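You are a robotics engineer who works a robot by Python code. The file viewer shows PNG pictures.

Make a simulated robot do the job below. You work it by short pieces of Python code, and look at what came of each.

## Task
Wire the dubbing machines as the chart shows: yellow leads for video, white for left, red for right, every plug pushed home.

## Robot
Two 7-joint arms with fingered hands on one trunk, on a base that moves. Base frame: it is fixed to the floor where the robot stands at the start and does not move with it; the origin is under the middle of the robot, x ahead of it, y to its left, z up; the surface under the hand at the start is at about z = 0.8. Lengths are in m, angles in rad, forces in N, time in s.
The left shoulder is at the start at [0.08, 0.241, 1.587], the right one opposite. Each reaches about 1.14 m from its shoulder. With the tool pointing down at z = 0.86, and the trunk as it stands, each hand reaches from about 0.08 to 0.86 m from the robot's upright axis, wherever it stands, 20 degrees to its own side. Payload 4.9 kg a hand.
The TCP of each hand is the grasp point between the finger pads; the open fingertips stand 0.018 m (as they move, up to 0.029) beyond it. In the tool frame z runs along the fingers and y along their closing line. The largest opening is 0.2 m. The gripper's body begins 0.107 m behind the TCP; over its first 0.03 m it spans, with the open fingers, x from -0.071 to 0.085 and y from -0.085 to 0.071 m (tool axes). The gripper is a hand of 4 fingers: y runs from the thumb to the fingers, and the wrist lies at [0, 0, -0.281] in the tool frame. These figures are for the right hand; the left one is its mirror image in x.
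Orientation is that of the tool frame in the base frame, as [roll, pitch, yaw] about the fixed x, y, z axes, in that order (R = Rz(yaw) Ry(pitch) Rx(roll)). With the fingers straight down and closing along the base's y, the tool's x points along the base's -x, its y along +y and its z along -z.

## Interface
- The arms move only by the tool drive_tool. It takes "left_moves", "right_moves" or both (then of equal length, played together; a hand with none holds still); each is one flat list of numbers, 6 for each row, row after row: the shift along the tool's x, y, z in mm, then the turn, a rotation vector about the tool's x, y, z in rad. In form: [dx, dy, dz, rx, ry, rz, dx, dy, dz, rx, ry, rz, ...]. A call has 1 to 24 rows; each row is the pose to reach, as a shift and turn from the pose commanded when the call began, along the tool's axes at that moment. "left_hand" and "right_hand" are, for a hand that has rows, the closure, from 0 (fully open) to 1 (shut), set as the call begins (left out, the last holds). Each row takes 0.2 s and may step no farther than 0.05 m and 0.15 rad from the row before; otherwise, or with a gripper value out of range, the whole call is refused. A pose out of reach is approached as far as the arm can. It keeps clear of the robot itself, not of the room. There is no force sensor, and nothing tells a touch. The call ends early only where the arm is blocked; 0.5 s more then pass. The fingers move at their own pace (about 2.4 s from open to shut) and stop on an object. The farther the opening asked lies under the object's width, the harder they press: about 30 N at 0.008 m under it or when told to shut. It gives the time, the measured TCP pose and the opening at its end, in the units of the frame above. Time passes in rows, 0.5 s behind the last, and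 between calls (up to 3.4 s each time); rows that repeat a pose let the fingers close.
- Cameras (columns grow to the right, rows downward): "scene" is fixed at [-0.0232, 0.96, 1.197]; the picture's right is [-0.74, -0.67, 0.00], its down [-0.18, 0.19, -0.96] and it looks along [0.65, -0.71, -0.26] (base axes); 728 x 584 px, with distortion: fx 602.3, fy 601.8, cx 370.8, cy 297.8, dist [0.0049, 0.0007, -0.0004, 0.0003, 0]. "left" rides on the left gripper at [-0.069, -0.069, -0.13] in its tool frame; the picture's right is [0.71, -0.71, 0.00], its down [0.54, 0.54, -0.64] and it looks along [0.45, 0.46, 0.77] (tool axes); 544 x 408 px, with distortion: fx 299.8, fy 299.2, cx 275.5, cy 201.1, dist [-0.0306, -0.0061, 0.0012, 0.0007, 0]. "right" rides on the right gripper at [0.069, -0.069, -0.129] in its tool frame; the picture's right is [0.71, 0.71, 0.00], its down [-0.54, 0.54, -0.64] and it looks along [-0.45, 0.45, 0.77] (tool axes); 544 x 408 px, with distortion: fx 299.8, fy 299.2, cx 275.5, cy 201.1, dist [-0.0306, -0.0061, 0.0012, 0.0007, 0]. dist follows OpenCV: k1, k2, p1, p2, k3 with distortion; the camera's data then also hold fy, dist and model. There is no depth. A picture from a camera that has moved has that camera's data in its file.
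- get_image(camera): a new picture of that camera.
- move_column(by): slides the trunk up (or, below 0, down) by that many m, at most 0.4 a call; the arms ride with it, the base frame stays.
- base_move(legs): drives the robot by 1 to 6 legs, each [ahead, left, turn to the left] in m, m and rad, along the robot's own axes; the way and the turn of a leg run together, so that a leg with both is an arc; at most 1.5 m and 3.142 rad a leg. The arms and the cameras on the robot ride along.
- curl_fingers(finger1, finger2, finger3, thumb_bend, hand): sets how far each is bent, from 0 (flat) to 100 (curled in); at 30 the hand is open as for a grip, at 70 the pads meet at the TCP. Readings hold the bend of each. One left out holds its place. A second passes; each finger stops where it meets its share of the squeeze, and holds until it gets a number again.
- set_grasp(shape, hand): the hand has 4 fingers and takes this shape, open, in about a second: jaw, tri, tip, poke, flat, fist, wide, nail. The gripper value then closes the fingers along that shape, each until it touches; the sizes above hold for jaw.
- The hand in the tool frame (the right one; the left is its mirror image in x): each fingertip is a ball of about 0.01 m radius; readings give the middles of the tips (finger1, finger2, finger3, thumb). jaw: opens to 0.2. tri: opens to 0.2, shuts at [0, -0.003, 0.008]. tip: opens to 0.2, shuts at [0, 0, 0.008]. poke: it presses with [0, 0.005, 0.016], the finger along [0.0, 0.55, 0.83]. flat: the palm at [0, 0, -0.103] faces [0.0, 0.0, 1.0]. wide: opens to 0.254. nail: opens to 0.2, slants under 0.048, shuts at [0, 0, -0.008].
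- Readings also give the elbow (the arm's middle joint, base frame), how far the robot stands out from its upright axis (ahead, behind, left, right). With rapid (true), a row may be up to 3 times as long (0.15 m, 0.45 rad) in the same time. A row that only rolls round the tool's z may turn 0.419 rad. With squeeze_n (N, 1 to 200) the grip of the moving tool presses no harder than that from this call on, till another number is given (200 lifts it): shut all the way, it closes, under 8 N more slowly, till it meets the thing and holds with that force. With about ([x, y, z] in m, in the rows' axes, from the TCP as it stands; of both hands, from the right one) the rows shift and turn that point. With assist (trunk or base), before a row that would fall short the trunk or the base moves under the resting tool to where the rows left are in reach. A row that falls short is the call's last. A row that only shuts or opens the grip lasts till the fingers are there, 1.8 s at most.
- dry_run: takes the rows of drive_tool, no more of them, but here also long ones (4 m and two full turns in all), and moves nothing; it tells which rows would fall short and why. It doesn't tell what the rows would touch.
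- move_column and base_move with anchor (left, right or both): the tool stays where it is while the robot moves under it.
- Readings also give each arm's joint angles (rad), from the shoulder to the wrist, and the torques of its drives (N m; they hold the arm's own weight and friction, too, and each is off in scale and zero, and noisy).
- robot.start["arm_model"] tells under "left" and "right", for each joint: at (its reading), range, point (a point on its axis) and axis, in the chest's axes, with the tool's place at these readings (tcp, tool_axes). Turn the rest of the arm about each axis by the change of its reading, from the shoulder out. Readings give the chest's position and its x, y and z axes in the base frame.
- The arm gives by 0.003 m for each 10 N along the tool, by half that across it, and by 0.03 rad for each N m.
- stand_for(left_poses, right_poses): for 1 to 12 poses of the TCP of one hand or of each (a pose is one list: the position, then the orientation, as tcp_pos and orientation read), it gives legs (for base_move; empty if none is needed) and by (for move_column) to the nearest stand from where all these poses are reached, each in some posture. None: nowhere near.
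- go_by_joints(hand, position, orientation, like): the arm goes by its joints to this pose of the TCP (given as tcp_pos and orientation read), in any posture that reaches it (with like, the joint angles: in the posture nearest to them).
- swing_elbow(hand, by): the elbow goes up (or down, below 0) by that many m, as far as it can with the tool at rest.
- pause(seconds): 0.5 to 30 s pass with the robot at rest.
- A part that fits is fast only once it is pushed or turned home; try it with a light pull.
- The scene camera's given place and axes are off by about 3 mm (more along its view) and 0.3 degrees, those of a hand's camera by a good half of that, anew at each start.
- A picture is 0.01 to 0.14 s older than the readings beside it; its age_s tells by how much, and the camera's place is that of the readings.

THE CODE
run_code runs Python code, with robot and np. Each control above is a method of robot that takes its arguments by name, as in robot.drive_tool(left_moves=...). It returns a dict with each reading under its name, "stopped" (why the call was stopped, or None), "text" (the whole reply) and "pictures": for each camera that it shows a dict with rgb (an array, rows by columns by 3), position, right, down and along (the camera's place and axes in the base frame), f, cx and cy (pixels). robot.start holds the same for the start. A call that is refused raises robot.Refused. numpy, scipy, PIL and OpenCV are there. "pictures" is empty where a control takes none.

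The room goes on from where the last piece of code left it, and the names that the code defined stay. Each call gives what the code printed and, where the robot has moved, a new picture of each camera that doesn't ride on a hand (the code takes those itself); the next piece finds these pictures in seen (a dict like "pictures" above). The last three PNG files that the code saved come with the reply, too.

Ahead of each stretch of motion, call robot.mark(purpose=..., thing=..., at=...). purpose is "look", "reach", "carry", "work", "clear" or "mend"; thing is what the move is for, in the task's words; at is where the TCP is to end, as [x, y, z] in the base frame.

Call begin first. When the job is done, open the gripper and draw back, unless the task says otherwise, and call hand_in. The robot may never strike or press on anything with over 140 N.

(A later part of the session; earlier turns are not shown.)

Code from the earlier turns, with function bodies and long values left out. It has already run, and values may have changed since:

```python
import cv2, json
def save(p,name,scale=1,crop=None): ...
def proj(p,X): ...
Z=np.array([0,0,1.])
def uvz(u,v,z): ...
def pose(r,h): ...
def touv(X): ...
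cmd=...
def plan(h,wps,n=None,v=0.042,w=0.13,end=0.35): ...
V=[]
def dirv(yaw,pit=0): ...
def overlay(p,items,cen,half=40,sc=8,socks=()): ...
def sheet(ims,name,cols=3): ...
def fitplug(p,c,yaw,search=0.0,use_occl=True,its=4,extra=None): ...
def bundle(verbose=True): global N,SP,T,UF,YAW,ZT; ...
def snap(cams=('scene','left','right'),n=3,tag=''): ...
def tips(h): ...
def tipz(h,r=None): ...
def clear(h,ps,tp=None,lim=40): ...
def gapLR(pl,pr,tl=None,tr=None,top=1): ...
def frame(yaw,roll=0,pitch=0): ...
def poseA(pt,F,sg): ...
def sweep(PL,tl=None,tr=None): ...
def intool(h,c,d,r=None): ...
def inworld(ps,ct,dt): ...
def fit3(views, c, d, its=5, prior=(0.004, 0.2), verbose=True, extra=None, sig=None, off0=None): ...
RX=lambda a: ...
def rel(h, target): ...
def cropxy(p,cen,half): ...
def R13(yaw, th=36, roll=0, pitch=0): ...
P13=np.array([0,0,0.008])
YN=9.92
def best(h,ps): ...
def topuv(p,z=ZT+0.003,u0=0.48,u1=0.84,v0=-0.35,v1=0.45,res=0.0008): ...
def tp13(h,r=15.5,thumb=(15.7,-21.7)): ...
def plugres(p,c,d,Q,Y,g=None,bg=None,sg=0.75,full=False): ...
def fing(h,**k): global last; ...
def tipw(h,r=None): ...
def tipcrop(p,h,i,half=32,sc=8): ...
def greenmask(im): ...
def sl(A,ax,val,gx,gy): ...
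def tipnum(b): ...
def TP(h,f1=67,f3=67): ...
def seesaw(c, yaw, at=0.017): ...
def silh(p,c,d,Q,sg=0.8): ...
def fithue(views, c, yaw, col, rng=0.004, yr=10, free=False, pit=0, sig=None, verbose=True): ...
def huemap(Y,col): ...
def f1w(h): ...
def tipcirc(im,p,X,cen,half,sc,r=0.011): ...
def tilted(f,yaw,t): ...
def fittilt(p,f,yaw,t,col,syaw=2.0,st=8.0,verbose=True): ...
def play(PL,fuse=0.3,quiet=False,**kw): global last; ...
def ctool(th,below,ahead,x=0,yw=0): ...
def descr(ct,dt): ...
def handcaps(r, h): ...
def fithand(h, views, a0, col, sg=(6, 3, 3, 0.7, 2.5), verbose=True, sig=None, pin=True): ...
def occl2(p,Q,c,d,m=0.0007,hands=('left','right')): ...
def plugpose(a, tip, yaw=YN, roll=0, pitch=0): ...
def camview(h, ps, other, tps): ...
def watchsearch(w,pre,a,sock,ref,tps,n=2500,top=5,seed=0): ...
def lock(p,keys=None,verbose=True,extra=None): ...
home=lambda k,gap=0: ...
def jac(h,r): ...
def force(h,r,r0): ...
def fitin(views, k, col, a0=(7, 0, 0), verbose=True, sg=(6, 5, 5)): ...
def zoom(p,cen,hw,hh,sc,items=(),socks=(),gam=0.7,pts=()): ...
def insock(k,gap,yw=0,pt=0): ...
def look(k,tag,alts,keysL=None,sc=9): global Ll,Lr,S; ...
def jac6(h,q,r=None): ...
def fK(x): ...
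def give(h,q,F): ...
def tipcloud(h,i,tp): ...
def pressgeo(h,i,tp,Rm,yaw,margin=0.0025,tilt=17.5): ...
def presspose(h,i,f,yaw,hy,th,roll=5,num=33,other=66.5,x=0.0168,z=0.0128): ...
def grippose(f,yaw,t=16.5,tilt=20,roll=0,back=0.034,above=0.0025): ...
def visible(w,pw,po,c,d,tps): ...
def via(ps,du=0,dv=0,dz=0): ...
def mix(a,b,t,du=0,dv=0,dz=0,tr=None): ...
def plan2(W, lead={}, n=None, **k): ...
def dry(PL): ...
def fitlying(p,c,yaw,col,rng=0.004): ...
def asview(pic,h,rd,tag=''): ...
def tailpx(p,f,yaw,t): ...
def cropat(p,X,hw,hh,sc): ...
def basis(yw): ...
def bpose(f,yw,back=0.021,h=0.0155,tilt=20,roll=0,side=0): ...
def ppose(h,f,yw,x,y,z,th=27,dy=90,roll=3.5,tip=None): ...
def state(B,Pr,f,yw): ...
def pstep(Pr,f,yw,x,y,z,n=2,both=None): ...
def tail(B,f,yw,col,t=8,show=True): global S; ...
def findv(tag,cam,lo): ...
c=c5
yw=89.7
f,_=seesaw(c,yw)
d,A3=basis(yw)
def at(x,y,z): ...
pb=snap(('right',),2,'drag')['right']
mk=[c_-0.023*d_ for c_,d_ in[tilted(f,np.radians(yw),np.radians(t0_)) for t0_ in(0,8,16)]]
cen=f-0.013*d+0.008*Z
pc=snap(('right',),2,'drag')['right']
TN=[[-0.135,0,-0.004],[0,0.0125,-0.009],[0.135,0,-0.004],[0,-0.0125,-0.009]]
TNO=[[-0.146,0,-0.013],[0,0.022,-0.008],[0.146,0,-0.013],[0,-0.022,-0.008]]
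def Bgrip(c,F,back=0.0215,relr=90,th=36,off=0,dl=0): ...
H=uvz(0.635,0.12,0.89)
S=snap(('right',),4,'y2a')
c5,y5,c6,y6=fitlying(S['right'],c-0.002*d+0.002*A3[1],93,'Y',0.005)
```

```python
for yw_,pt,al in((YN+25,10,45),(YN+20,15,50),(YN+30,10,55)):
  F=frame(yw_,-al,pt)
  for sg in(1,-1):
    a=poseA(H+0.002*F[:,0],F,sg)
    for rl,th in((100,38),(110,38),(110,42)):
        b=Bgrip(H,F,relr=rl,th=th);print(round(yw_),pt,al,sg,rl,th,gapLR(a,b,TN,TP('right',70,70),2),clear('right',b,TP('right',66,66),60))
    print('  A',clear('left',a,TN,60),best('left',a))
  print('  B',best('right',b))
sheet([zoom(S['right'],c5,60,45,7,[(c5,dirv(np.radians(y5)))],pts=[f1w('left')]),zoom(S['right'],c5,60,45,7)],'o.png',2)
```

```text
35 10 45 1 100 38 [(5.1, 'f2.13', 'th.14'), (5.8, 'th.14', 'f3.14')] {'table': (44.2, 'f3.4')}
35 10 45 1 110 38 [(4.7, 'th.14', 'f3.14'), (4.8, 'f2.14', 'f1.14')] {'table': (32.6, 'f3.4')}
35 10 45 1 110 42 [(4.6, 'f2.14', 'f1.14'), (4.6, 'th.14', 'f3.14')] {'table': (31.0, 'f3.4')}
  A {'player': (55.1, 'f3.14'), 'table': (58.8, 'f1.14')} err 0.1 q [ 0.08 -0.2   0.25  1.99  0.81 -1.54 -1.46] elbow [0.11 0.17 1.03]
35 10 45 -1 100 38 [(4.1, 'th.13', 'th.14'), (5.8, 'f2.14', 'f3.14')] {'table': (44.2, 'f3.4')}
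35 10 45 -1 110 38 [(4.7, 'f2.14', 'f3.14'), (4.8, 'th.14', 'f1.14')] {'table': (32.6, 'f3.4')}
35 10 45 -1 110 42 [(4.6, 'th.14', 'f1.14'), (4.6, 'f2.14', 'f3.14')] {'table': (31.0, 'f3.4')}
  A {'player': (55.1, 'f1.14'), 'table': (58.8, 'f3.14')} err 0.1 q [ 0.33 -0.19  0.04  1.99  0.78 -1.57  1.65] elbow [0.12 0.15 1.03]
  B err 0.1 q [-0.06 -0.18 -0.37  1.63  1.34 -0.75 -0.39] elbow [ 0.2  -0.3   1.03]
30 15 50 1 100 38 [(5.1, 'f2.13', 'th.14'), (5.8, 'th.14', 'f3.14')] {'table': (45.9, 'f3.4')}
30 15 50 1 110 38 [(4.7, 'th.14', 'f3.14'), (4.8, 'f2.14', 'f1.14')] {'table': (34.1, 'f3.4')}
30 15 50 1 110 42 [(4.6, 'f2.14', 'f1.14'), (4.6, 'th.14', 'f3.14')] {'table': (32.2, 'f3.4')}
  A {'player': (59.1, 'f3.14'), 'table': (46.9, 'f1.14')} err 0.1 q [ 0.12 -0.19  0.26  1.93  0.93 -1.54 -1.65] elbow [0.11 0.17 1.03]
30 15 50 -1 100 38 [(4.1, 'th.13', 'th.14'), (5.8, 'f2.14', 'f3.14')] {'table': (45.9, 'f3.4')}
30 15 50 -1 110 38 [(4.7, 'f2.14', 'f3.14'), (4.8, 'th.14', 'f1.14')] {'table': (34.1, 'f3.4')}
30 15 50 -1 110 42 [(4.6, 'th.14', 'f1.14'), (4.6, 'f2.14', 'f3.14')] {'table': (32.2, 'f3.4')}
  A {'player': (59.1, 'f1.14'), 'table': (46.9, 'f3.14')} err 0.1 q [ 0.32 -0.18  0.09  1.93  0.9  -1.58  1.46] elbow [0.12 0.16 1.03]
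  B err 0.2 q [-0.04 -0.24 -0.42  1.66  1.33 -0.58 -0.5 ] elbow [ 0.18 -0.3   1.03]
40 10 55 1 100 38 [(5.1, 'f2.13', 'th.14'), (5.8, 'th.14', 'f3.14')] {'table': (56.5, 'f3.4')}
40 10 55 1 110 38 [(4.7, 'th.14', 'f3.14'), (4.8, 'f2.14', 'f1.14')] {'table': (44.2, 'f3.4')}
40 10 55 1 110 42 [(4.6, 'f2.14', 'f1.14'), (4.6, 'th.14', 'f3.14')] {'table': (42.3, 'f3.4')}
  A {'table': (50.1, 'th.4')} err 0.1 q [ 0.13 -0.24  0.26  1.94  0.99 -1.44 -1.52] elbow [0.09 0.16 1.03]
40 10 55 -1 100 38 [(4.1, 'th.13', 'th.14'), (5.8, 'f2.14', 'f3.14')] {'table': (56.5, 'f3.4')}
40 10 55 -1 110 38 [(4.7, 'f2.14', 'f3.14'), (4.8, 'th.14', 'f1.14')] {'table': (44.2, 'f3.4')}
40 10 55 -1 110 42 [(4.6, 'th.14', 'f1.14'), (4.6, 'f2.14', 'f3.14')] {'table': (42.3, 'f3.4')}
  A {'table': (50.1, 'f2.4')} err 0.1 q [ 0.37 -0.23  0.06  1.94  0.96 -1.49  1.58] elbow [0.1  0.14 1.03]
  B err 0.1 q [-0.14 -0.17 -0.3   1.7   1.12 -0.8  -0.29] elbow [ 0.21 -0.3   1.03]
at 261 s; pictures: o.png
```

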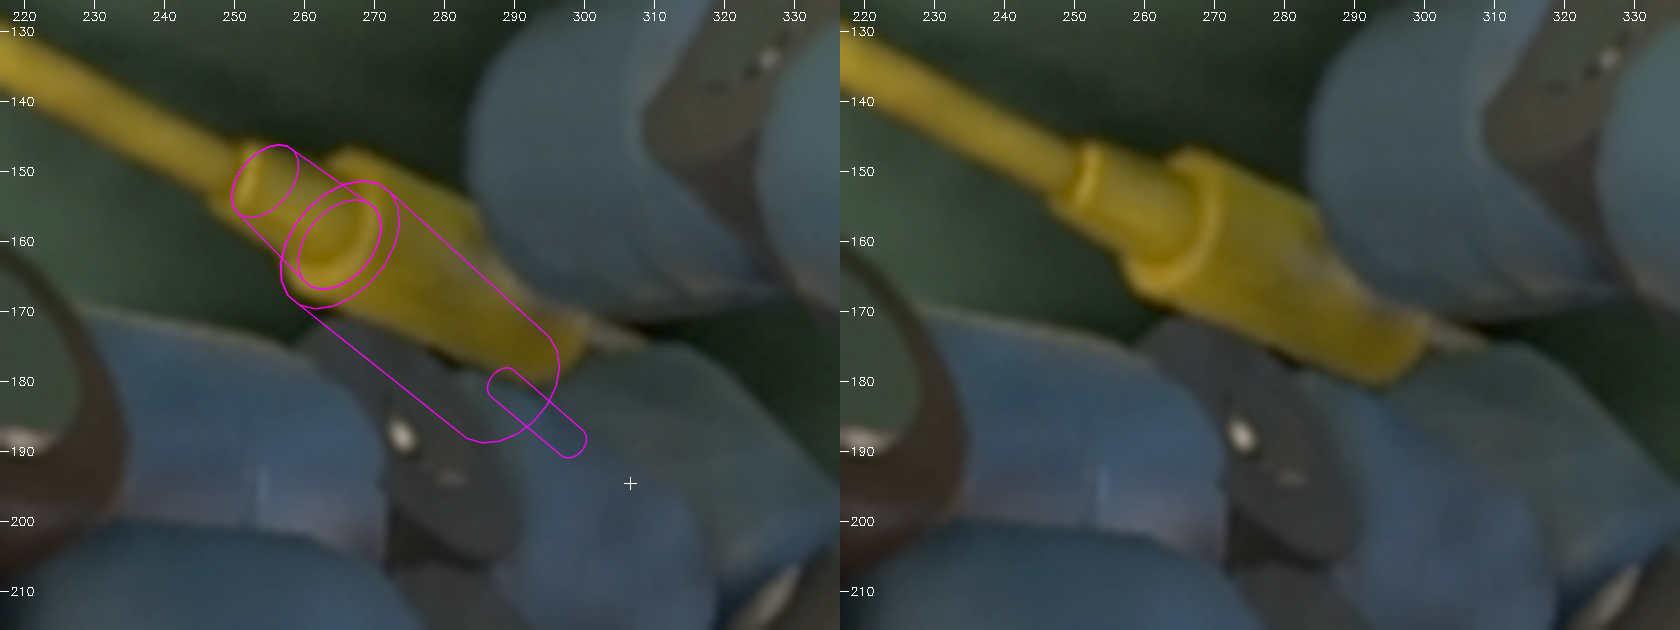

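```python
c=uvz(0.7405,0.159,ZT+0.006);yw=97
FH=frame(YN+25,-48,10);H=uvz(0.64,0.11,0.89)
waitB=Bgrip(H,FH,relr=100,th=38,off=0.10)
c1=cmd['right'];c0=cmd['left']
s1=via(c1,du=-0.022,dz=0.0005);s2=via(c1,du=-0.020,dv=-0.008,dz=0.02);s3=mix(via(c1,du=-0.03,dv=-0.05,dz=0.06),waitB,0.15)
hiA=poseA(uvz(0.71,0.20,0.895),frame(yw),1)
PL1={'right':[mix(c1,s1,t) for t in(0.3,0.55,0.8,1)],'left':[via(c0,dz=0.012),via(c0,dz=0.03,dv=0.01),via(c0,dz=0.045,dv=0.015),via(c0,dz=0.055,dv=0.015)]}
print(sweep(PL1))
sv=dict(cmd);cmd['right']=s1;cmd['left']=PL1['left'][-1]
PL2=plan2({'right':[s2,s3,waitB],'left':[hiA]},lead={'left':4});print(len(PL2['left']),sweep(PL2))
cmd.update(sv)
PL={h:PL1[h]+PL2[h] for h in PL1};dry(PL)
g=poseA(uvz(0.727,0.16,ZT+0.004),frame(yw),1)
print(gapLR(hiA,waitB,TNO,None),clear('left',hiA,TNO),gapLR(g,waitB,TNO,None),clear('left',g,TNO))
```

```text
((-1.0, 'f1.13', 'th.14', 0), {('left', 'player'): (21.4, 'f2.4', 0), ('left', 'table'): (19.7, 'f1.14', 0), ('right', 'player'): (15.6, 'f3.4', 0), ('right', 'table'): (1.6, 'f1.14', 0)})
13 ((25.1, 'f1.11', 'f2.4', 0), {})
every row is in reach
[(95.2, 'f1.14', 'f3.14')] {} [(66.4, 'cam', 'f1.14')] {'player': (5.9, 'f2.4'), 'table': (-5.8, 'f2.14')}
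at 261 s; pictures: scene
```

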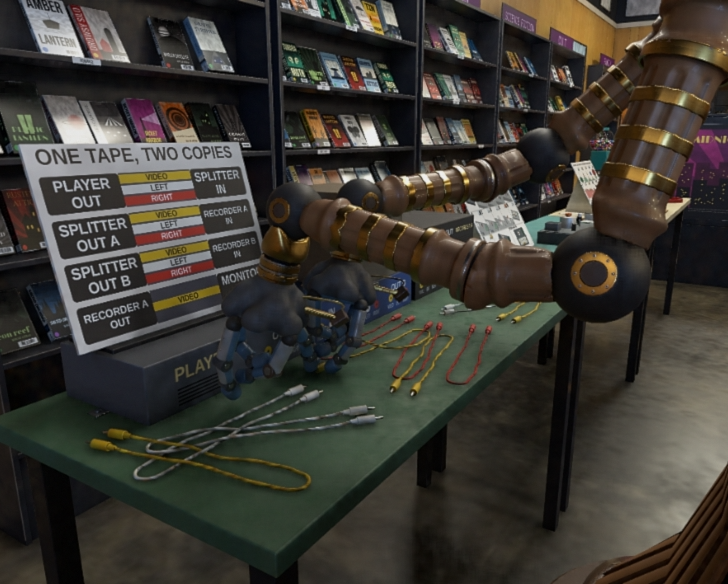

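```python
hiA=poseA(uvz(0.68,0.20,0.90),frame(yw),1)
PL1['left']=[via(c0,dz=0.008,dv=0.008),via(c0,dz=0.025,dv=0.018),via(c0,dz=0.04,dv=0.02),via(c0,dz=0.055,dv=0.02)]
sv=dict(cmd);cmd['right']=s1;cmd['left']=PL1['left'][-1]
PL2=plan2({'right':[s2,s3,waitB],'left':[hiA]},lead={'left':3});cmd.update(sv)
PL={h:PL1[h]+PL2[h] for h in PL1};print(sweep(PL))
robot.mark(purpose='mend',thing='yellow lead plug for Player OUT: roll it clear of the player, change to a nail pick',at=[float(x) for x in hiA[0]])
r=play(PL)
last=robot.set_grasp(shape='nail',hand='left');tips('left')
S=snap(('scene','left','right'),3,'nail');save(S['left'],'a.png',2);save(S['right'],'b.png',2)
```

```text
((7.3, 'f1.13', 'th.14', 0), {('left', 'player'): (20.4, 'f2.4', 0), ('left', 'table'): (15.7, 'f1.14', 0), ('right', 'player'): (15.6, 'f3.4', 0), ('right', 'table'): (1.6, 'f1.14', 0)})
right t 266.5 pinch uvz [0.584  0.0146 0.9234] err mm [-0.4 -1.   0.1] rot mrad [ 1.  5. -2.] q [ 0.17 -0.37 -0.35  1.99  0.97 -1.08 -0.28]
left t 266.5 pinch uvz [0.6807 0.1994 0.8892] err mm [ 0.7 -0.6  0.2] rot mrad [-1. -1.  2.] q [ 0.99  0.26 -1.04  1.86  0.25 -1.98  0.08]
t 267.4 [0.0, 61.0, 0.0, 57.0] [[-146.4, 0.3, -12.9], [-0.1, 37.0, 1.2], [145.0, -0.3, -13.2], [-0.2, -35.2, -1.6]]
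at 268 s; pictures: scene, a.png, b.png
```

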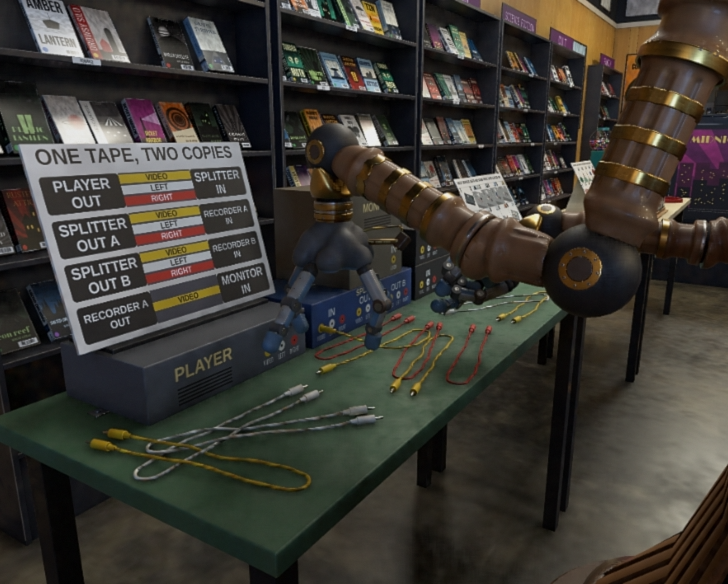

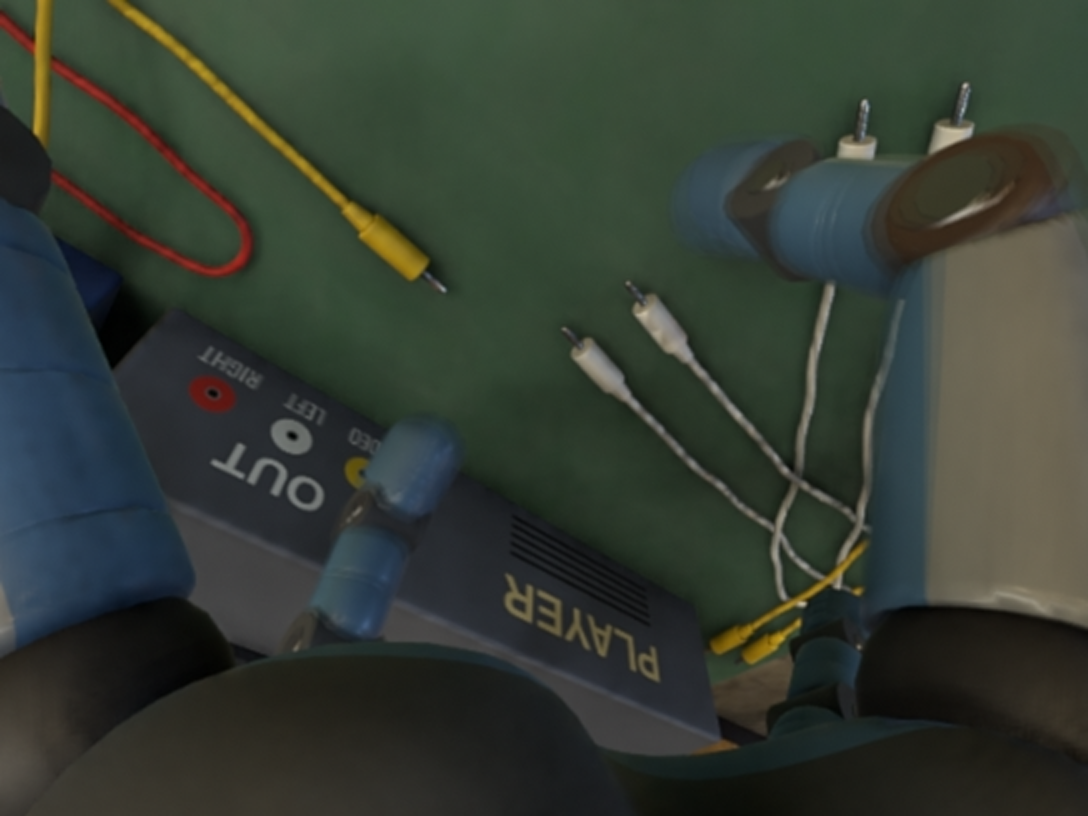

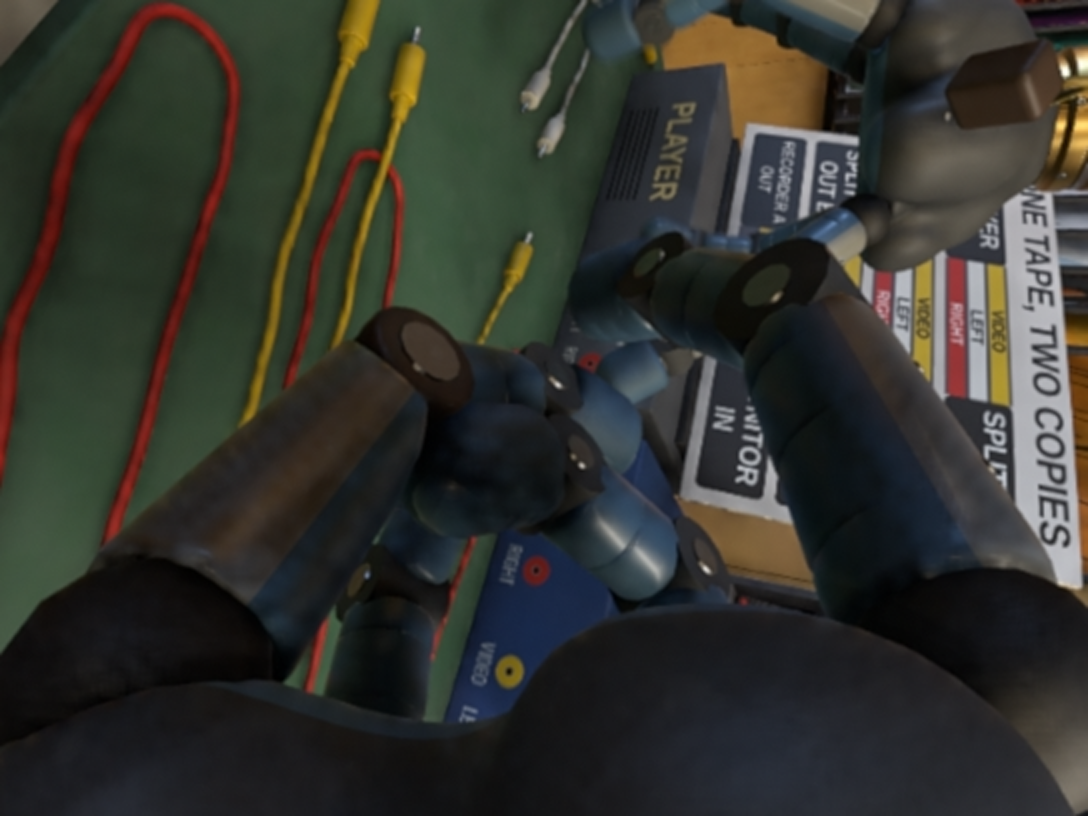

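```python
def coarse(p,c,yaw,col,rng=0.015,yr=25):
    s=0.0005;n=int((rng+0.035)/s);g=np.arange(-n,n+1)*s;best_=(-1e9,)
    for dy in np.arange(-yr,yr+0.1,3):
        d,A=basis(yaw+dy);X=np.r_[c[:2],ZT+0.006]+g[None,:,None]*A[0]+g[:,None,None]*A[1]
        q=np.nan_to_num(proj(p,X),nan=-10).astype(np.float32)
        im=cv2.remap(p['rgb'],q[...,0],q[...,1],cv2.INTER_LINEAR).astype(float)
        Hm=huemap(im.reshape(-1,3),col).reshape(im.shape[:2]).astype(np.float32)
        a=np.arange(-64,65)*s;x,y=np.meshgrid(a,np.abs(np.arange(-26,27)*s))
        T_=np.where((abs(x)<0.013)&(y<0.006),1,np.where((x<-0.013)&(x>-0.023)&(y<0.0035),1,np.where((x<-0.023)&(y<0.002),1,0))).astype(np.float32)
        ring=((abs(x)<0.02)&(y>0.008))|((x>0.017)&(x<0.024)&(y>0.0025))|((x<-0.018)&(y>0.0055)&(y<0.010))
        T_=T_-0.7*ring.astype(np.float32)
        R_=cv2.matchTemplate(Hm,T_,cv2.TM_CCORR);iy,ix=np.mgrid[:R_.shape[0],:R_.shape[1]];ox=(ix+64-n)*s;oy=(iy+26-n)*s
        R_=np.where(np.hypot(ox,oy)<rng,R_,-1e9);k=np.unravel_index(R_.argmax(),R_.shape)
        if R_[k]>best_[0]: best_=(R_[k]/1,np.r_[c[:2],ZT+0.006]+ox[k]*A[0]+oy[k]*A[1],yaw+dy,(T_>0).sum())
    return best_[1],best_[2],best_[0]/best_[3]
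def findplug(p,c,yaw,col,rng=0.015,yr=25,show=True):
    c1,y1,sc=coarse(p,c,yaw,col,rng,yr);r=fitplug(p,c1,np.radians(y1))
    if r is None: print('coarse only',touv(c1),y1,sc);return c1,y1
    print('coarse',touv(c1),round(y1),'%.2f'%sc,'fine',touv(r[0]),round(np.degrees(r[1]),1),'q %.2f seen %.2f'%r[2:])
    return r[0],np.degrees(r[1])
last=robot.pause(seconds=0.5) if False else last
S=snap(('left',),3,'nail');Ll=lock(S['left'])
c,yw=findplug(Ll,uvz(0.727,0.16,ZT+.006),97,'Y')
sheet([zoom(Ll,c,50,40,7,[(c,dirv(np.radians(yw)))])],'o.png')
```

```text
left lock mm [-0.3 -1.5 -0.2] mrad [-0.5  0.2 -1.3] [('pY', [-0.0, -0.0]), ('pW', [0.1, 0.0]), ('pR', [-0.1, -0.1])]
coarse [0.7295 0.1597 0.8046] 93 0.96 fine [0.7294 0.1595 0.8046] 93.9 q 0.98 seen 1.00
at 269 s; pictures: o.png
```

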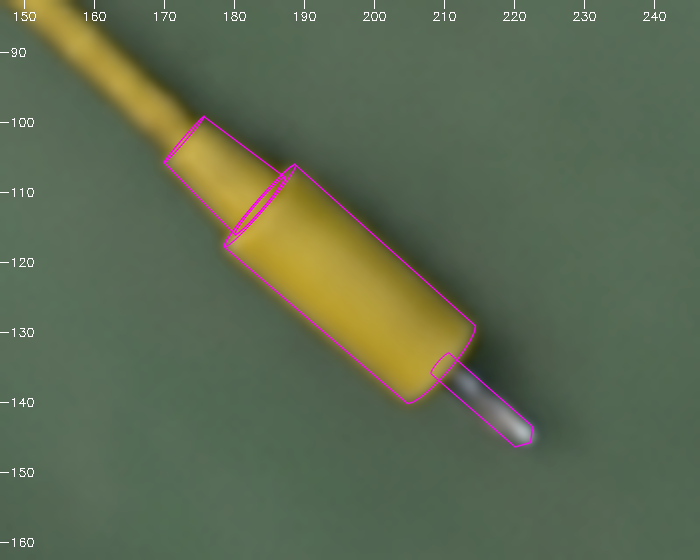

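```python
def Apick(c,yw,sg,z,fwd=0.002,side=0,roll=0):
    F=frame(yw,roll);x=sg*F[:,0];Rm=np.stack([x,np.cross(-F[:,2],x),-F[:,2]],1)
    return (np.array([c[0],c[1],ZT+z])+fwd*F[:,0]+side*frame(yw)[:,1],Rm)
g=Apick(c,yw,1,0.001);hv=Apick(c,yw,1,0.016)
mid=via(Apick(c,yw,1,0.06),du=-0.035,dv=0.006)
PL={'left':plan('left',[mid],8)}
sv=dict(cmd);cmd['left']=mid;PL['left']+=plan('left',[via(hv,dz=0.016,du=-0.004),hv,g],v=0.02);cmd.update(sv)
print(len(PL['left']),sweep(PL,TNO,None))
robot.mark(purpose='reach',thing='yellow lead plug for Player OUT',at=[float(x) for x in g[0]])
r=play(PL,fuse=0,left_hand=0.87,squeeze_n=200);tips('left');tipz('left')
S=snap(('left',),3,'down');c5,y5=findplug(S['left'],c,yw,'Y',0.004,6)
print(np.round(np.array(intool('left',c5,dirv(np.radians(y5))))*1e3,1))
sheet([zoom(S['left'],c,80,60,5,[(c5,dirv(np.radians(y5)))])],'o.png')
```

```text
13 ((64.3, 'f1.14', 'f3.14', 2), {('left', 'player'): (3.6, 'f2.4', 11), ('left', 'table'): (-5.8, 'f2.14', 12)})
left t 272.0 pinch uvz [0.7267 0.1605 0.7942] err mm [-2.8 -1.   2.6] rot mrad [ 1. -1. -3.] q [ 0.83  0.33 -1.05  1.56  0.29 -1.72  0.12]
t 272.0 [0.0, 71.0, 0.0, 59.0] [[-146.4, 0.3, -12.9], [-0.7, 21.6, -9.9], [146.1, -0.2, -13.3], [0.6, -23.7, -9.4]]
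tip heights mm f2 13.5 th 13.0
coarse [0.7286 0.1621 0.8046] 94 0.96 fine [0.7279 0.1615 0.8046] 94.0 q 0.96 seen 1.00
[[   1.1    1.1   -2.4]
 [1000.    -4.7    1. ]]
at 272 s; pictures: scene, o.png
```

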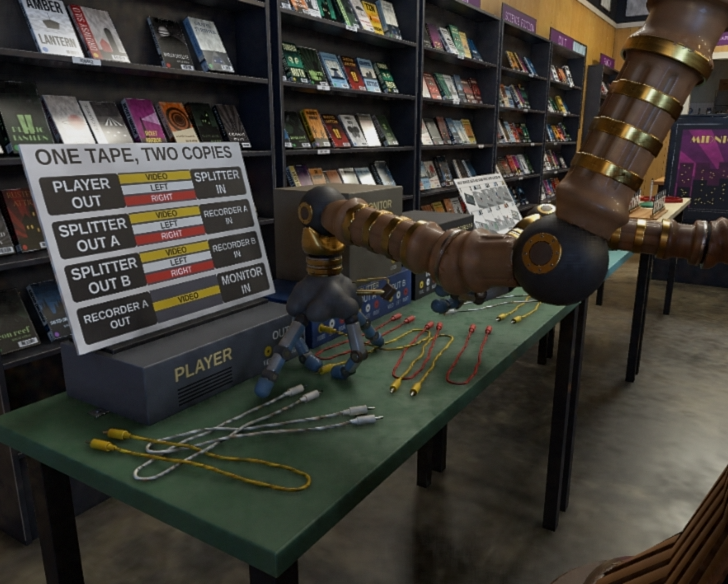

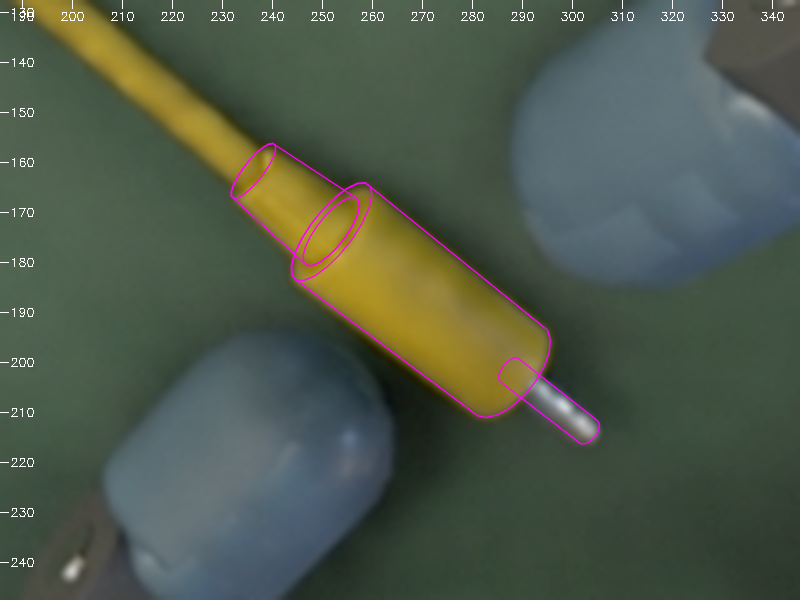

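```python
p_,R_=cmd['left'];g=(p_+R_[:,0]*0.002,R_)
r=play({'left':[g,g,g]},fuse=0,left_hand=0.975,squeeze_n=12,quiet=True);tips('left');print(last['left_width'])
a=poseA(H+0.002*FH[:,0],FH,1);b=Bgrip(H,FH,relr=100,th=38,off=0.045)
robot.mark(purpose='carry',thing='yellow lead plug for Player OUT, to the right hand',at=[float(x) for x in a[0]])
up=[via(g,dz=0.008*(i+1),du=-0.001*i) for i in range(3)]
r=play({'left':up},fuse=0,quiet=True);tips('left');print(last['left_width'])
S=snap(('left',),3,'lift');save(S['left'],'a.png',4,(170,110,380,270))
PL=plan2({'left':[mix(up[-1],a,0.45,dz=0.012,tr=0.3),a],'right':[b]},w=0.12);print(len(PL['left']),sweep(PL,TN,None));dry(PL)
```

```text
t 273.1 [0.0, 77.0, 11.0, 60.0] [[-139.3, -0.2, -8.4], [0.2, 6.4, -12.6], [136.7, 0.1, -7.3], [0.4, -19.4, -11.4]]
0.0165
t 274.7 [25.0, 76.0, 16.0, 61.0] [[-117.2, 0.2, 5.2], [0.0, 5.8, -10.1], [129.1, 0.6, 0.1], [-0.3, -19.1, -8.8]]
0.0104
13 ((-14.5, 'f1.6', 'f1.14', 6), {('left', 'player'): (23.7, 'f2.4', 0)})
every row is in reach
at 275 s; pictures: scene, a.png
```

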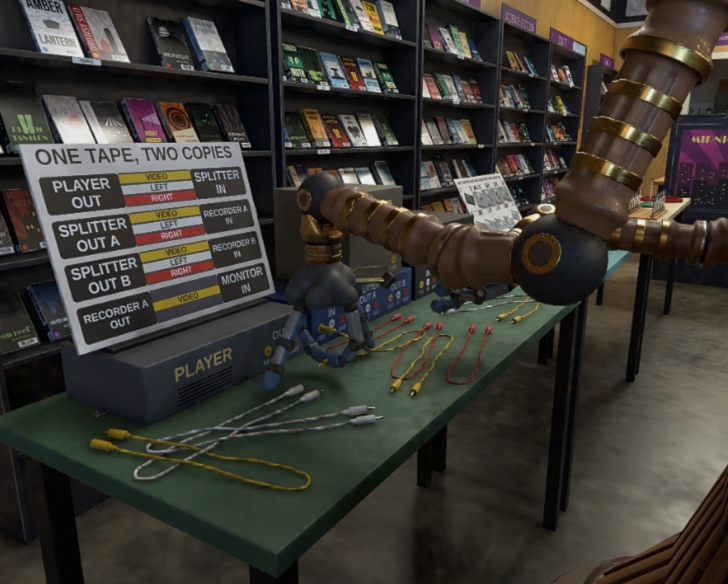

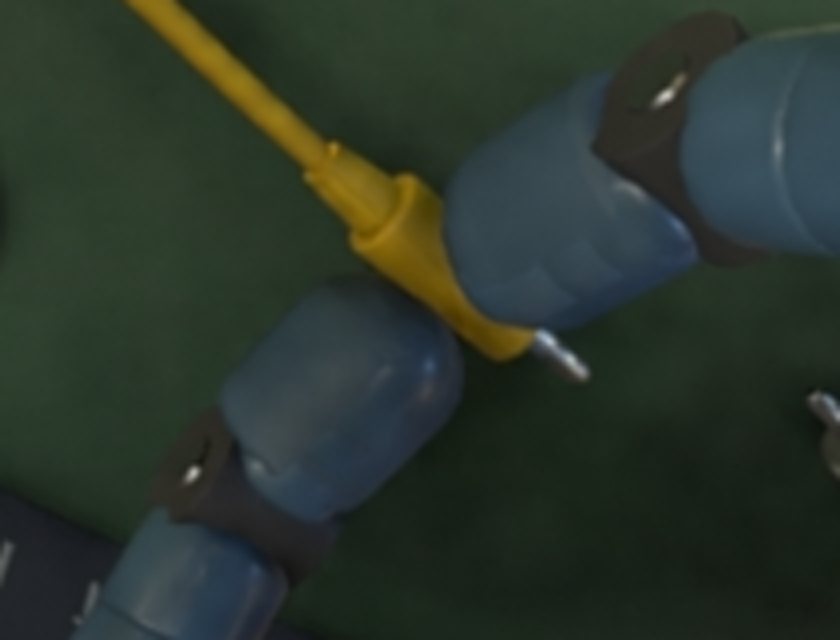

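```python
H=uvz(0.65,0.185,0.885)
a=poseA(H+0.002*FH[:,0],FH,1);a=(a[0]+a[1]@np.array([0,0.0066,0]),a[1]);b=Bgrip(H,FH,relr=100,th=38,off=0.04)
PL=plan2({'left':[mix(cmd['left'],a,0.45,dz=0.012,tr=0.35),a],'right':[b]},lead={'right':7},w=0.12);print(len(PL['left']),sweep(PL,None,None))
sw=sweep(PL,TN,None)
if sw[0][0]>10:
    robot.mark(purpose='carry',thing='yellow lead plug for Player OUT, to the right hand',at=[float(x) for x in a[0]])
    r=play(PL);tips('left');tips('right')
    S=snap(('scene','left','right'),3,'meet')
    c0,d0=inworld(pose(last,'left'),np.array([-0.002,-0.0066,-0.003]),np.array([1,0,0]))
    cc,dd,vs=fit3([S['right'],S['left']],c0,d0)
    print(np.round(np.array(intool('left',cc,dd))*1e3,1),np.round(np.array(intool('right',cc,dd))*1e3,1))
    sheet([overlay(p,[(cc,dd)],cc,hf,sc) for p,(hf,sc) in zip(vs,((83,4),(83,4)))],'a.png')
```

```text
13 ((19.1, 'f1.13', 'th.4', 12), {('left', 'table'): (19.9, 'f1.14', 0)})
left t 277.8 pinch uvz [0.6574 0.1751 0.8831] err mm [-0.1  0.5  0.2] rot mrad [-1.  1. -1.] q [ 1.38 -0.14 -0.76  1.88  0.77 -1.76 -1.69]
right t 277.8 pinch uvz [0.6153 0.1421 0.8952] err mm [-1.   0.3 -0.9] rot mrad [ 0.  3. -1.] q [ 0.11 -0.17 -0.62  1.75  0.86 -0.76 -0.09]
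t 277.8 [26.0, 76.0, 16.0, 61.0] [[-115.9, 0.3, 5.0], [0.0, 5.8, -10.1], [129.1, 0.6, 0.1], [0.5, -19.5, -9.4]]
t 277.8 [66.0, 100.0, 66.0, 83.0] [[19.4, 0.1, 7.9], [0.0, -24.0, -59.8], [-20.4, -0.4, 9.5], [0.7, 17.9, -19.1]]
fit uvz [0.6523 0.1865 0.8841] yaw 32.7 pitch 9.6 sd [1.2 0.7 1.  1.7 0.7] [('right', 45, 0.97, [-0.0, -0.0]), ('left', 1095, 0.86, [2.0, -0.7])]
[[  0.4  -7.6  -1.9]
 [999.3  21.1  30.6]] [[ -0.5  19.6  63.5]
 [-25.4 804.  594.1]]
at 278 s; pictures: scene, a.png
```

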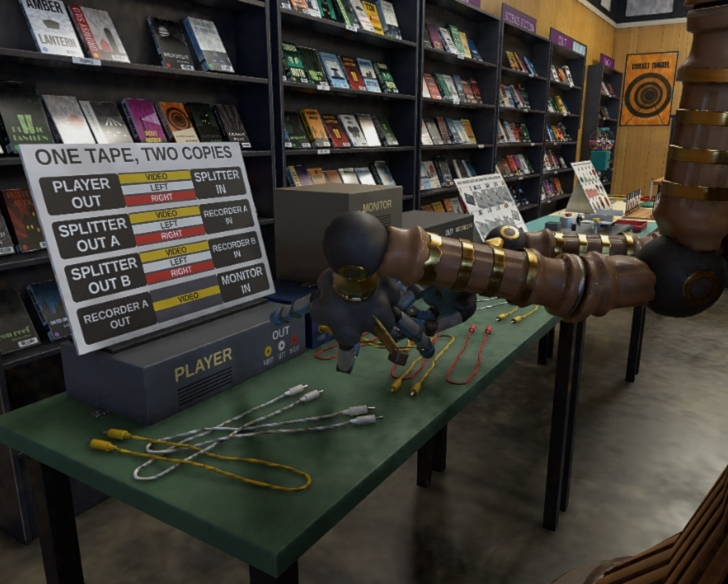

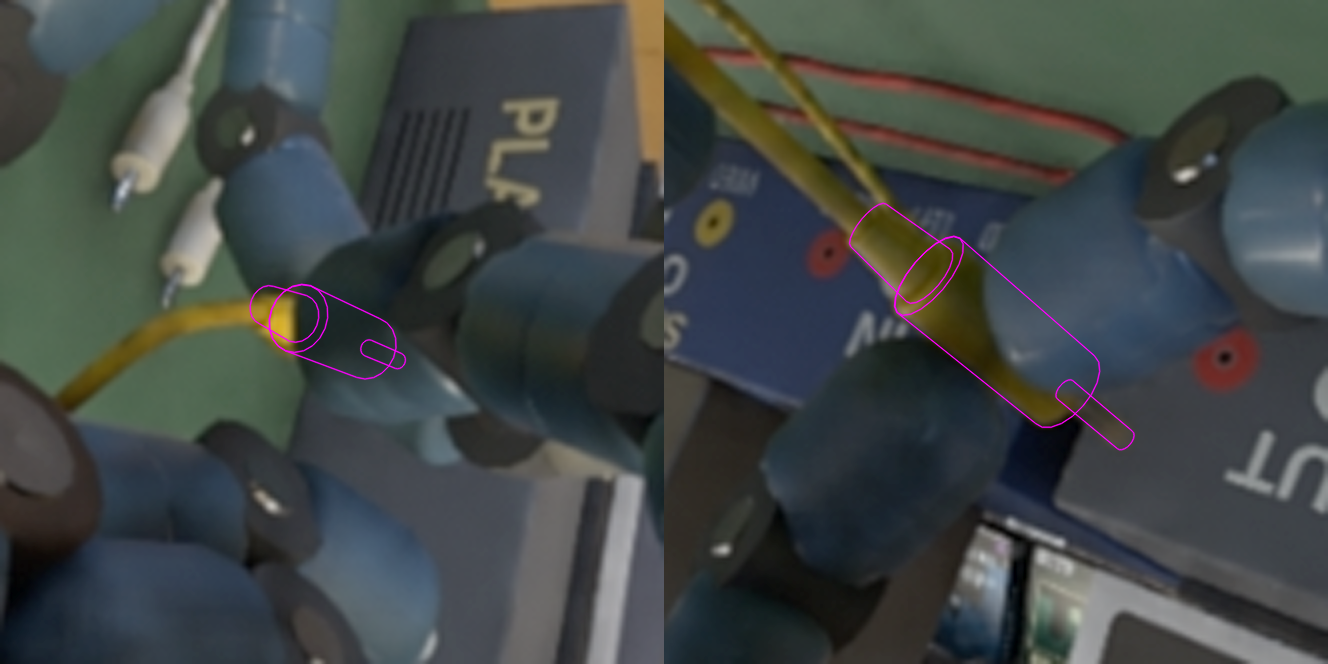

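```python
def Fof(dd,Fref):
    u=Fref[:,2]-(Fref[:,2]@dd)*dd;u/=np.linalg.norm(u);return np.stack([dd,np.cross(u,dd),u],1)
F=Fof(dd,FH);b0=rel('right',Bgrip(cc,F,relr=100,th=37,back=0.0235));b1=rel('right',Bgrip(cc,F,relr=100,th=37,off=0.014,back=0.0255))
PL={'right':plan('right',[b1,b0],v=0.02)};print(len(PL['right']),sweep(PL))
robot.mark(purpose='reach',thing='yellow lead plug for Player OUT, from the left hand',at=[float(x) for x in b0[0]])
r=play(PL,fuse=0);tips('left');tips('right')
S=snap(('left','right'),3,'round')
cc,dd,vs=fit3([S['right'],S['left']],cc,dd)
print(np.round(np.array(intool('left',cc,dd))*1e3,1));descr(*intool('right',cc,dd))
sheet([overlay(p,[(cc,dd)],cc,hf,sc) for p,(hf,sc) in zip(vs,((83,4),(83,4)))],'a.png')
```

```text
4 ((0.0, 'f1.13', 'th.3', 3), {})
right t 279.1 pinch uvz [0.6311 0.1779 0.8806] err mm [-0.5  0.6 -0.2] rot mrad [-1. -4.  1.] q [ 0.08 -0.08 -0.7   1.65  0.82 -0.64  0.02]
t 279.1 [26.0, 76.0, 16.0, 61.0] [[-115.9, 0.3, 5.0], [0.0, 5.8, -10.1], [129.1, 0.6, 0.1], [0.5, -19.5, -9.4]]
t 279.1 [66.0, 100.0, 66.0, 84.0] [[19.4, 0.1, 7.9], [0.0, -24.0, -59.8], [-20.4, -0.4, 9.5], [0.7, 17.9, -19.1]]
fit uvz [0.6551 0.1851 0.8836] yaw 31.7 pitch 9.0 sd [1.7 2.3 1.5 3.2 1.3] [('left', 647, 0.88, [1.1, -1.2])]
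[[  2.1  -6.6   0.4]
 [998.3  27.6  50.9]]
in hand: theta 36.7 yaw -1.4 below -1.2 ahead 25.1 x -2.7
at 279 s; pictures: scene, a.png
```

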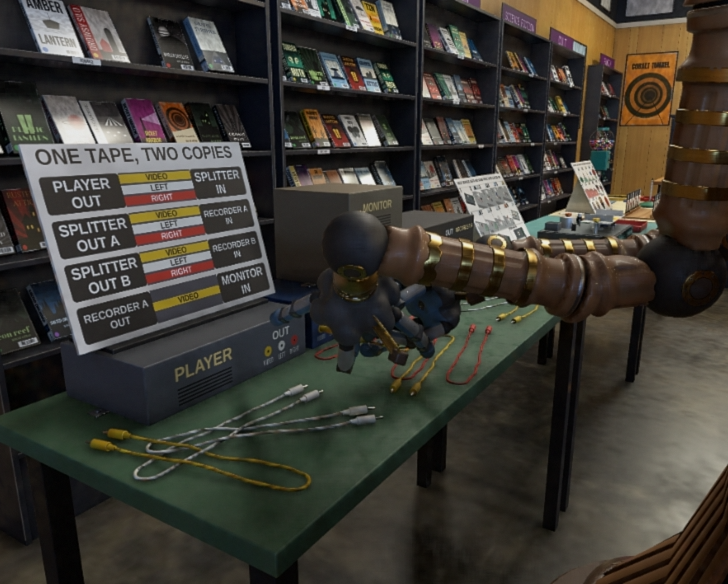

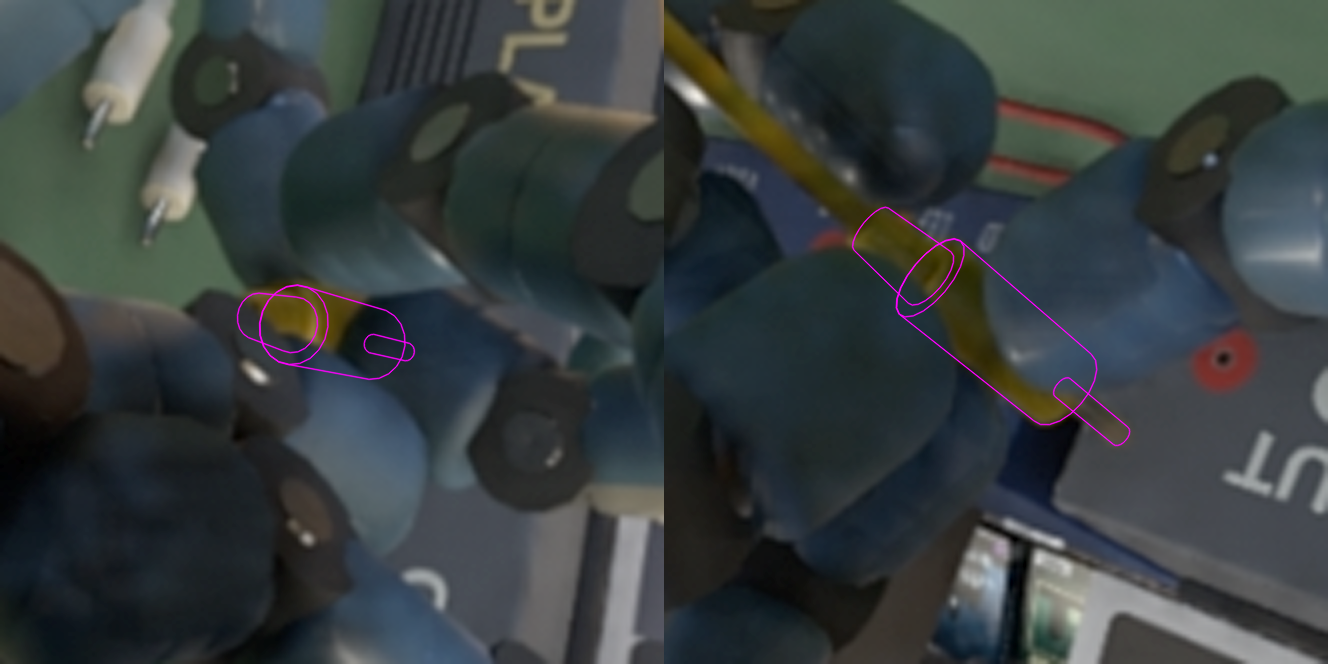

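```python
fing('right',finger1=72.5,finger3=72.5);tipw('right');tips('left')
S1=snap(('left','right'),3,'both')
sp=np.linalg.norm(np.array(last['right_fingertips'][0])-last['right_fingertips'][2])
ims=[overlay(S1[k],[(cc,dd)],cc,83,4) for k in('right','left')]
sheet(ims,'a.png',2)
```

```text
right t 280.3 [70.0, 100.0, 69.0, 84.0] [[10.9, 1.4, 7.9], [0.0, -24.0, -59.8], [-11.6, 0.0, 9.4], [0.2, 16.6, -17.5]]
  tips tool [[10.9, 1.4, 7.9], [-11.6, 0.0, 9.4]] heights 91.1 72.3 apart 22.6
t 280.3 [26.0, 76.0, 16.0, 61.0] [[-115.9, 0.3, 5.0], [0.0, 5.8, -10.1], [129.1, 0.6, 0.1], [-0.5, -17.8, -9.2]]
at 280 s; pictures: scene, a.png
```

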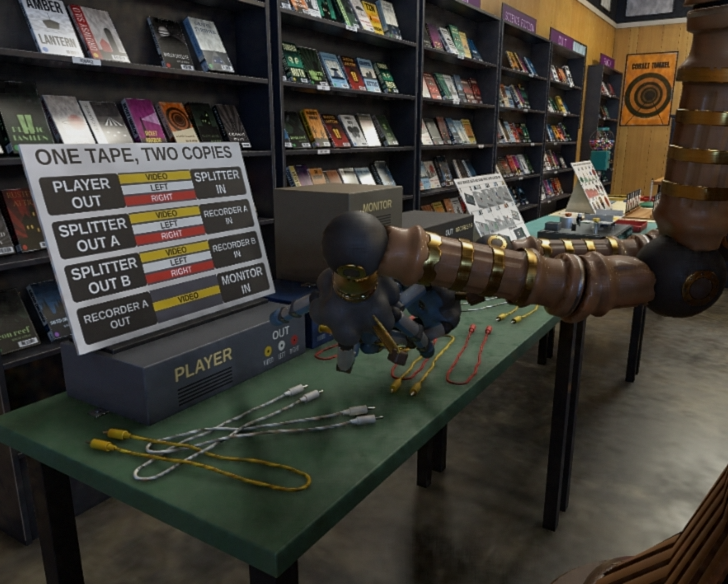

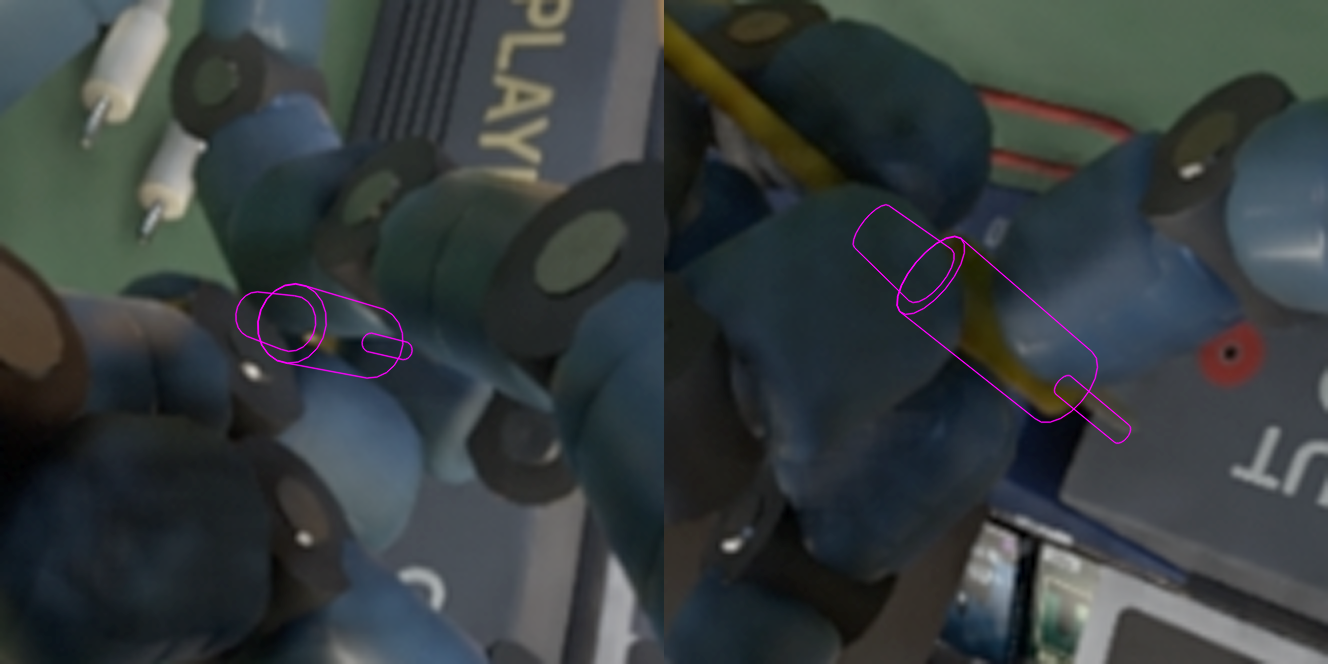

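```python
p_,R_=cmd['left'];fw=R_[:,0];upA=-R_[:,2];lf=-R_[:,1]
a2=(p_+0.012*fw+0.045*upA+0.01*lf,R_)
robot.mark(purpose='clear',thing='left hand off the yellow plug',at=[float(x) for x in a2[0]])
PL={'left':[(p_+0.002*lf,R_),(p_+0.003*fw+0.004*lf,R_),(p_+0.006*fw+0.006*upA+0.005*lf,R_),(p_+0.01*fw+0.024*upA+0.008*lf,R_),a2]}
print(sweep(PL,TNO,None))
r=play(PL,left_hand=0.87,squeeze_n=200);tips('left');tipw('right')
S=snap(('scene','left','right'),3,'taken')
c1_,d1_,vs=fit3([S['left'],S['right']],cc,dd)
descr(*intool('right',c1_,d1_))
sheet([overlay(p,[(c1_,d1_)],c1_,hf,sc) for p,(hf,sc) in zip(vs,((83,4),(83,4)))],'a.png')
```

```text
((2.3, 'f2.14', 'th.14', 0), {})
left t 281.9 pinch uvz [0.6487 0.215  0.9081] err mm [1.  0.5 0.7] rot mrad [-3.  3.  2.] q [ 1.39 -0.08 -0.72  1.9   0.83 -1.83 -1.66]
t 281.9 [0.0, 71.0, 0.0, 60.0] [[-144.6, -0.1, -13.2], [0.2, 21.9, -8.1], [145.9, 0.0, -14.0], [0.3, -22.9, -7.1]]
  tips tool [[10.9, 1.4, 7.9], [-11.6, 0.0, 9.4]] heights 91.2 72.4 apart 22.6
fit uvz [0.6537 0.1892 0.8823] yaw 39.6 pitch 9.3 sd [0.4 1.2 0.4 1.1 1. ] [('left', 1123, 0.87, [0.0, -0.0]), ('right', 114, 0.97, [0.7, 1.6])]
in hand: theta 42.7 yaw 3.7 below 0.6 ahead 25.0 x -0.9
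at 282 s; pictures: scene, a.png
```

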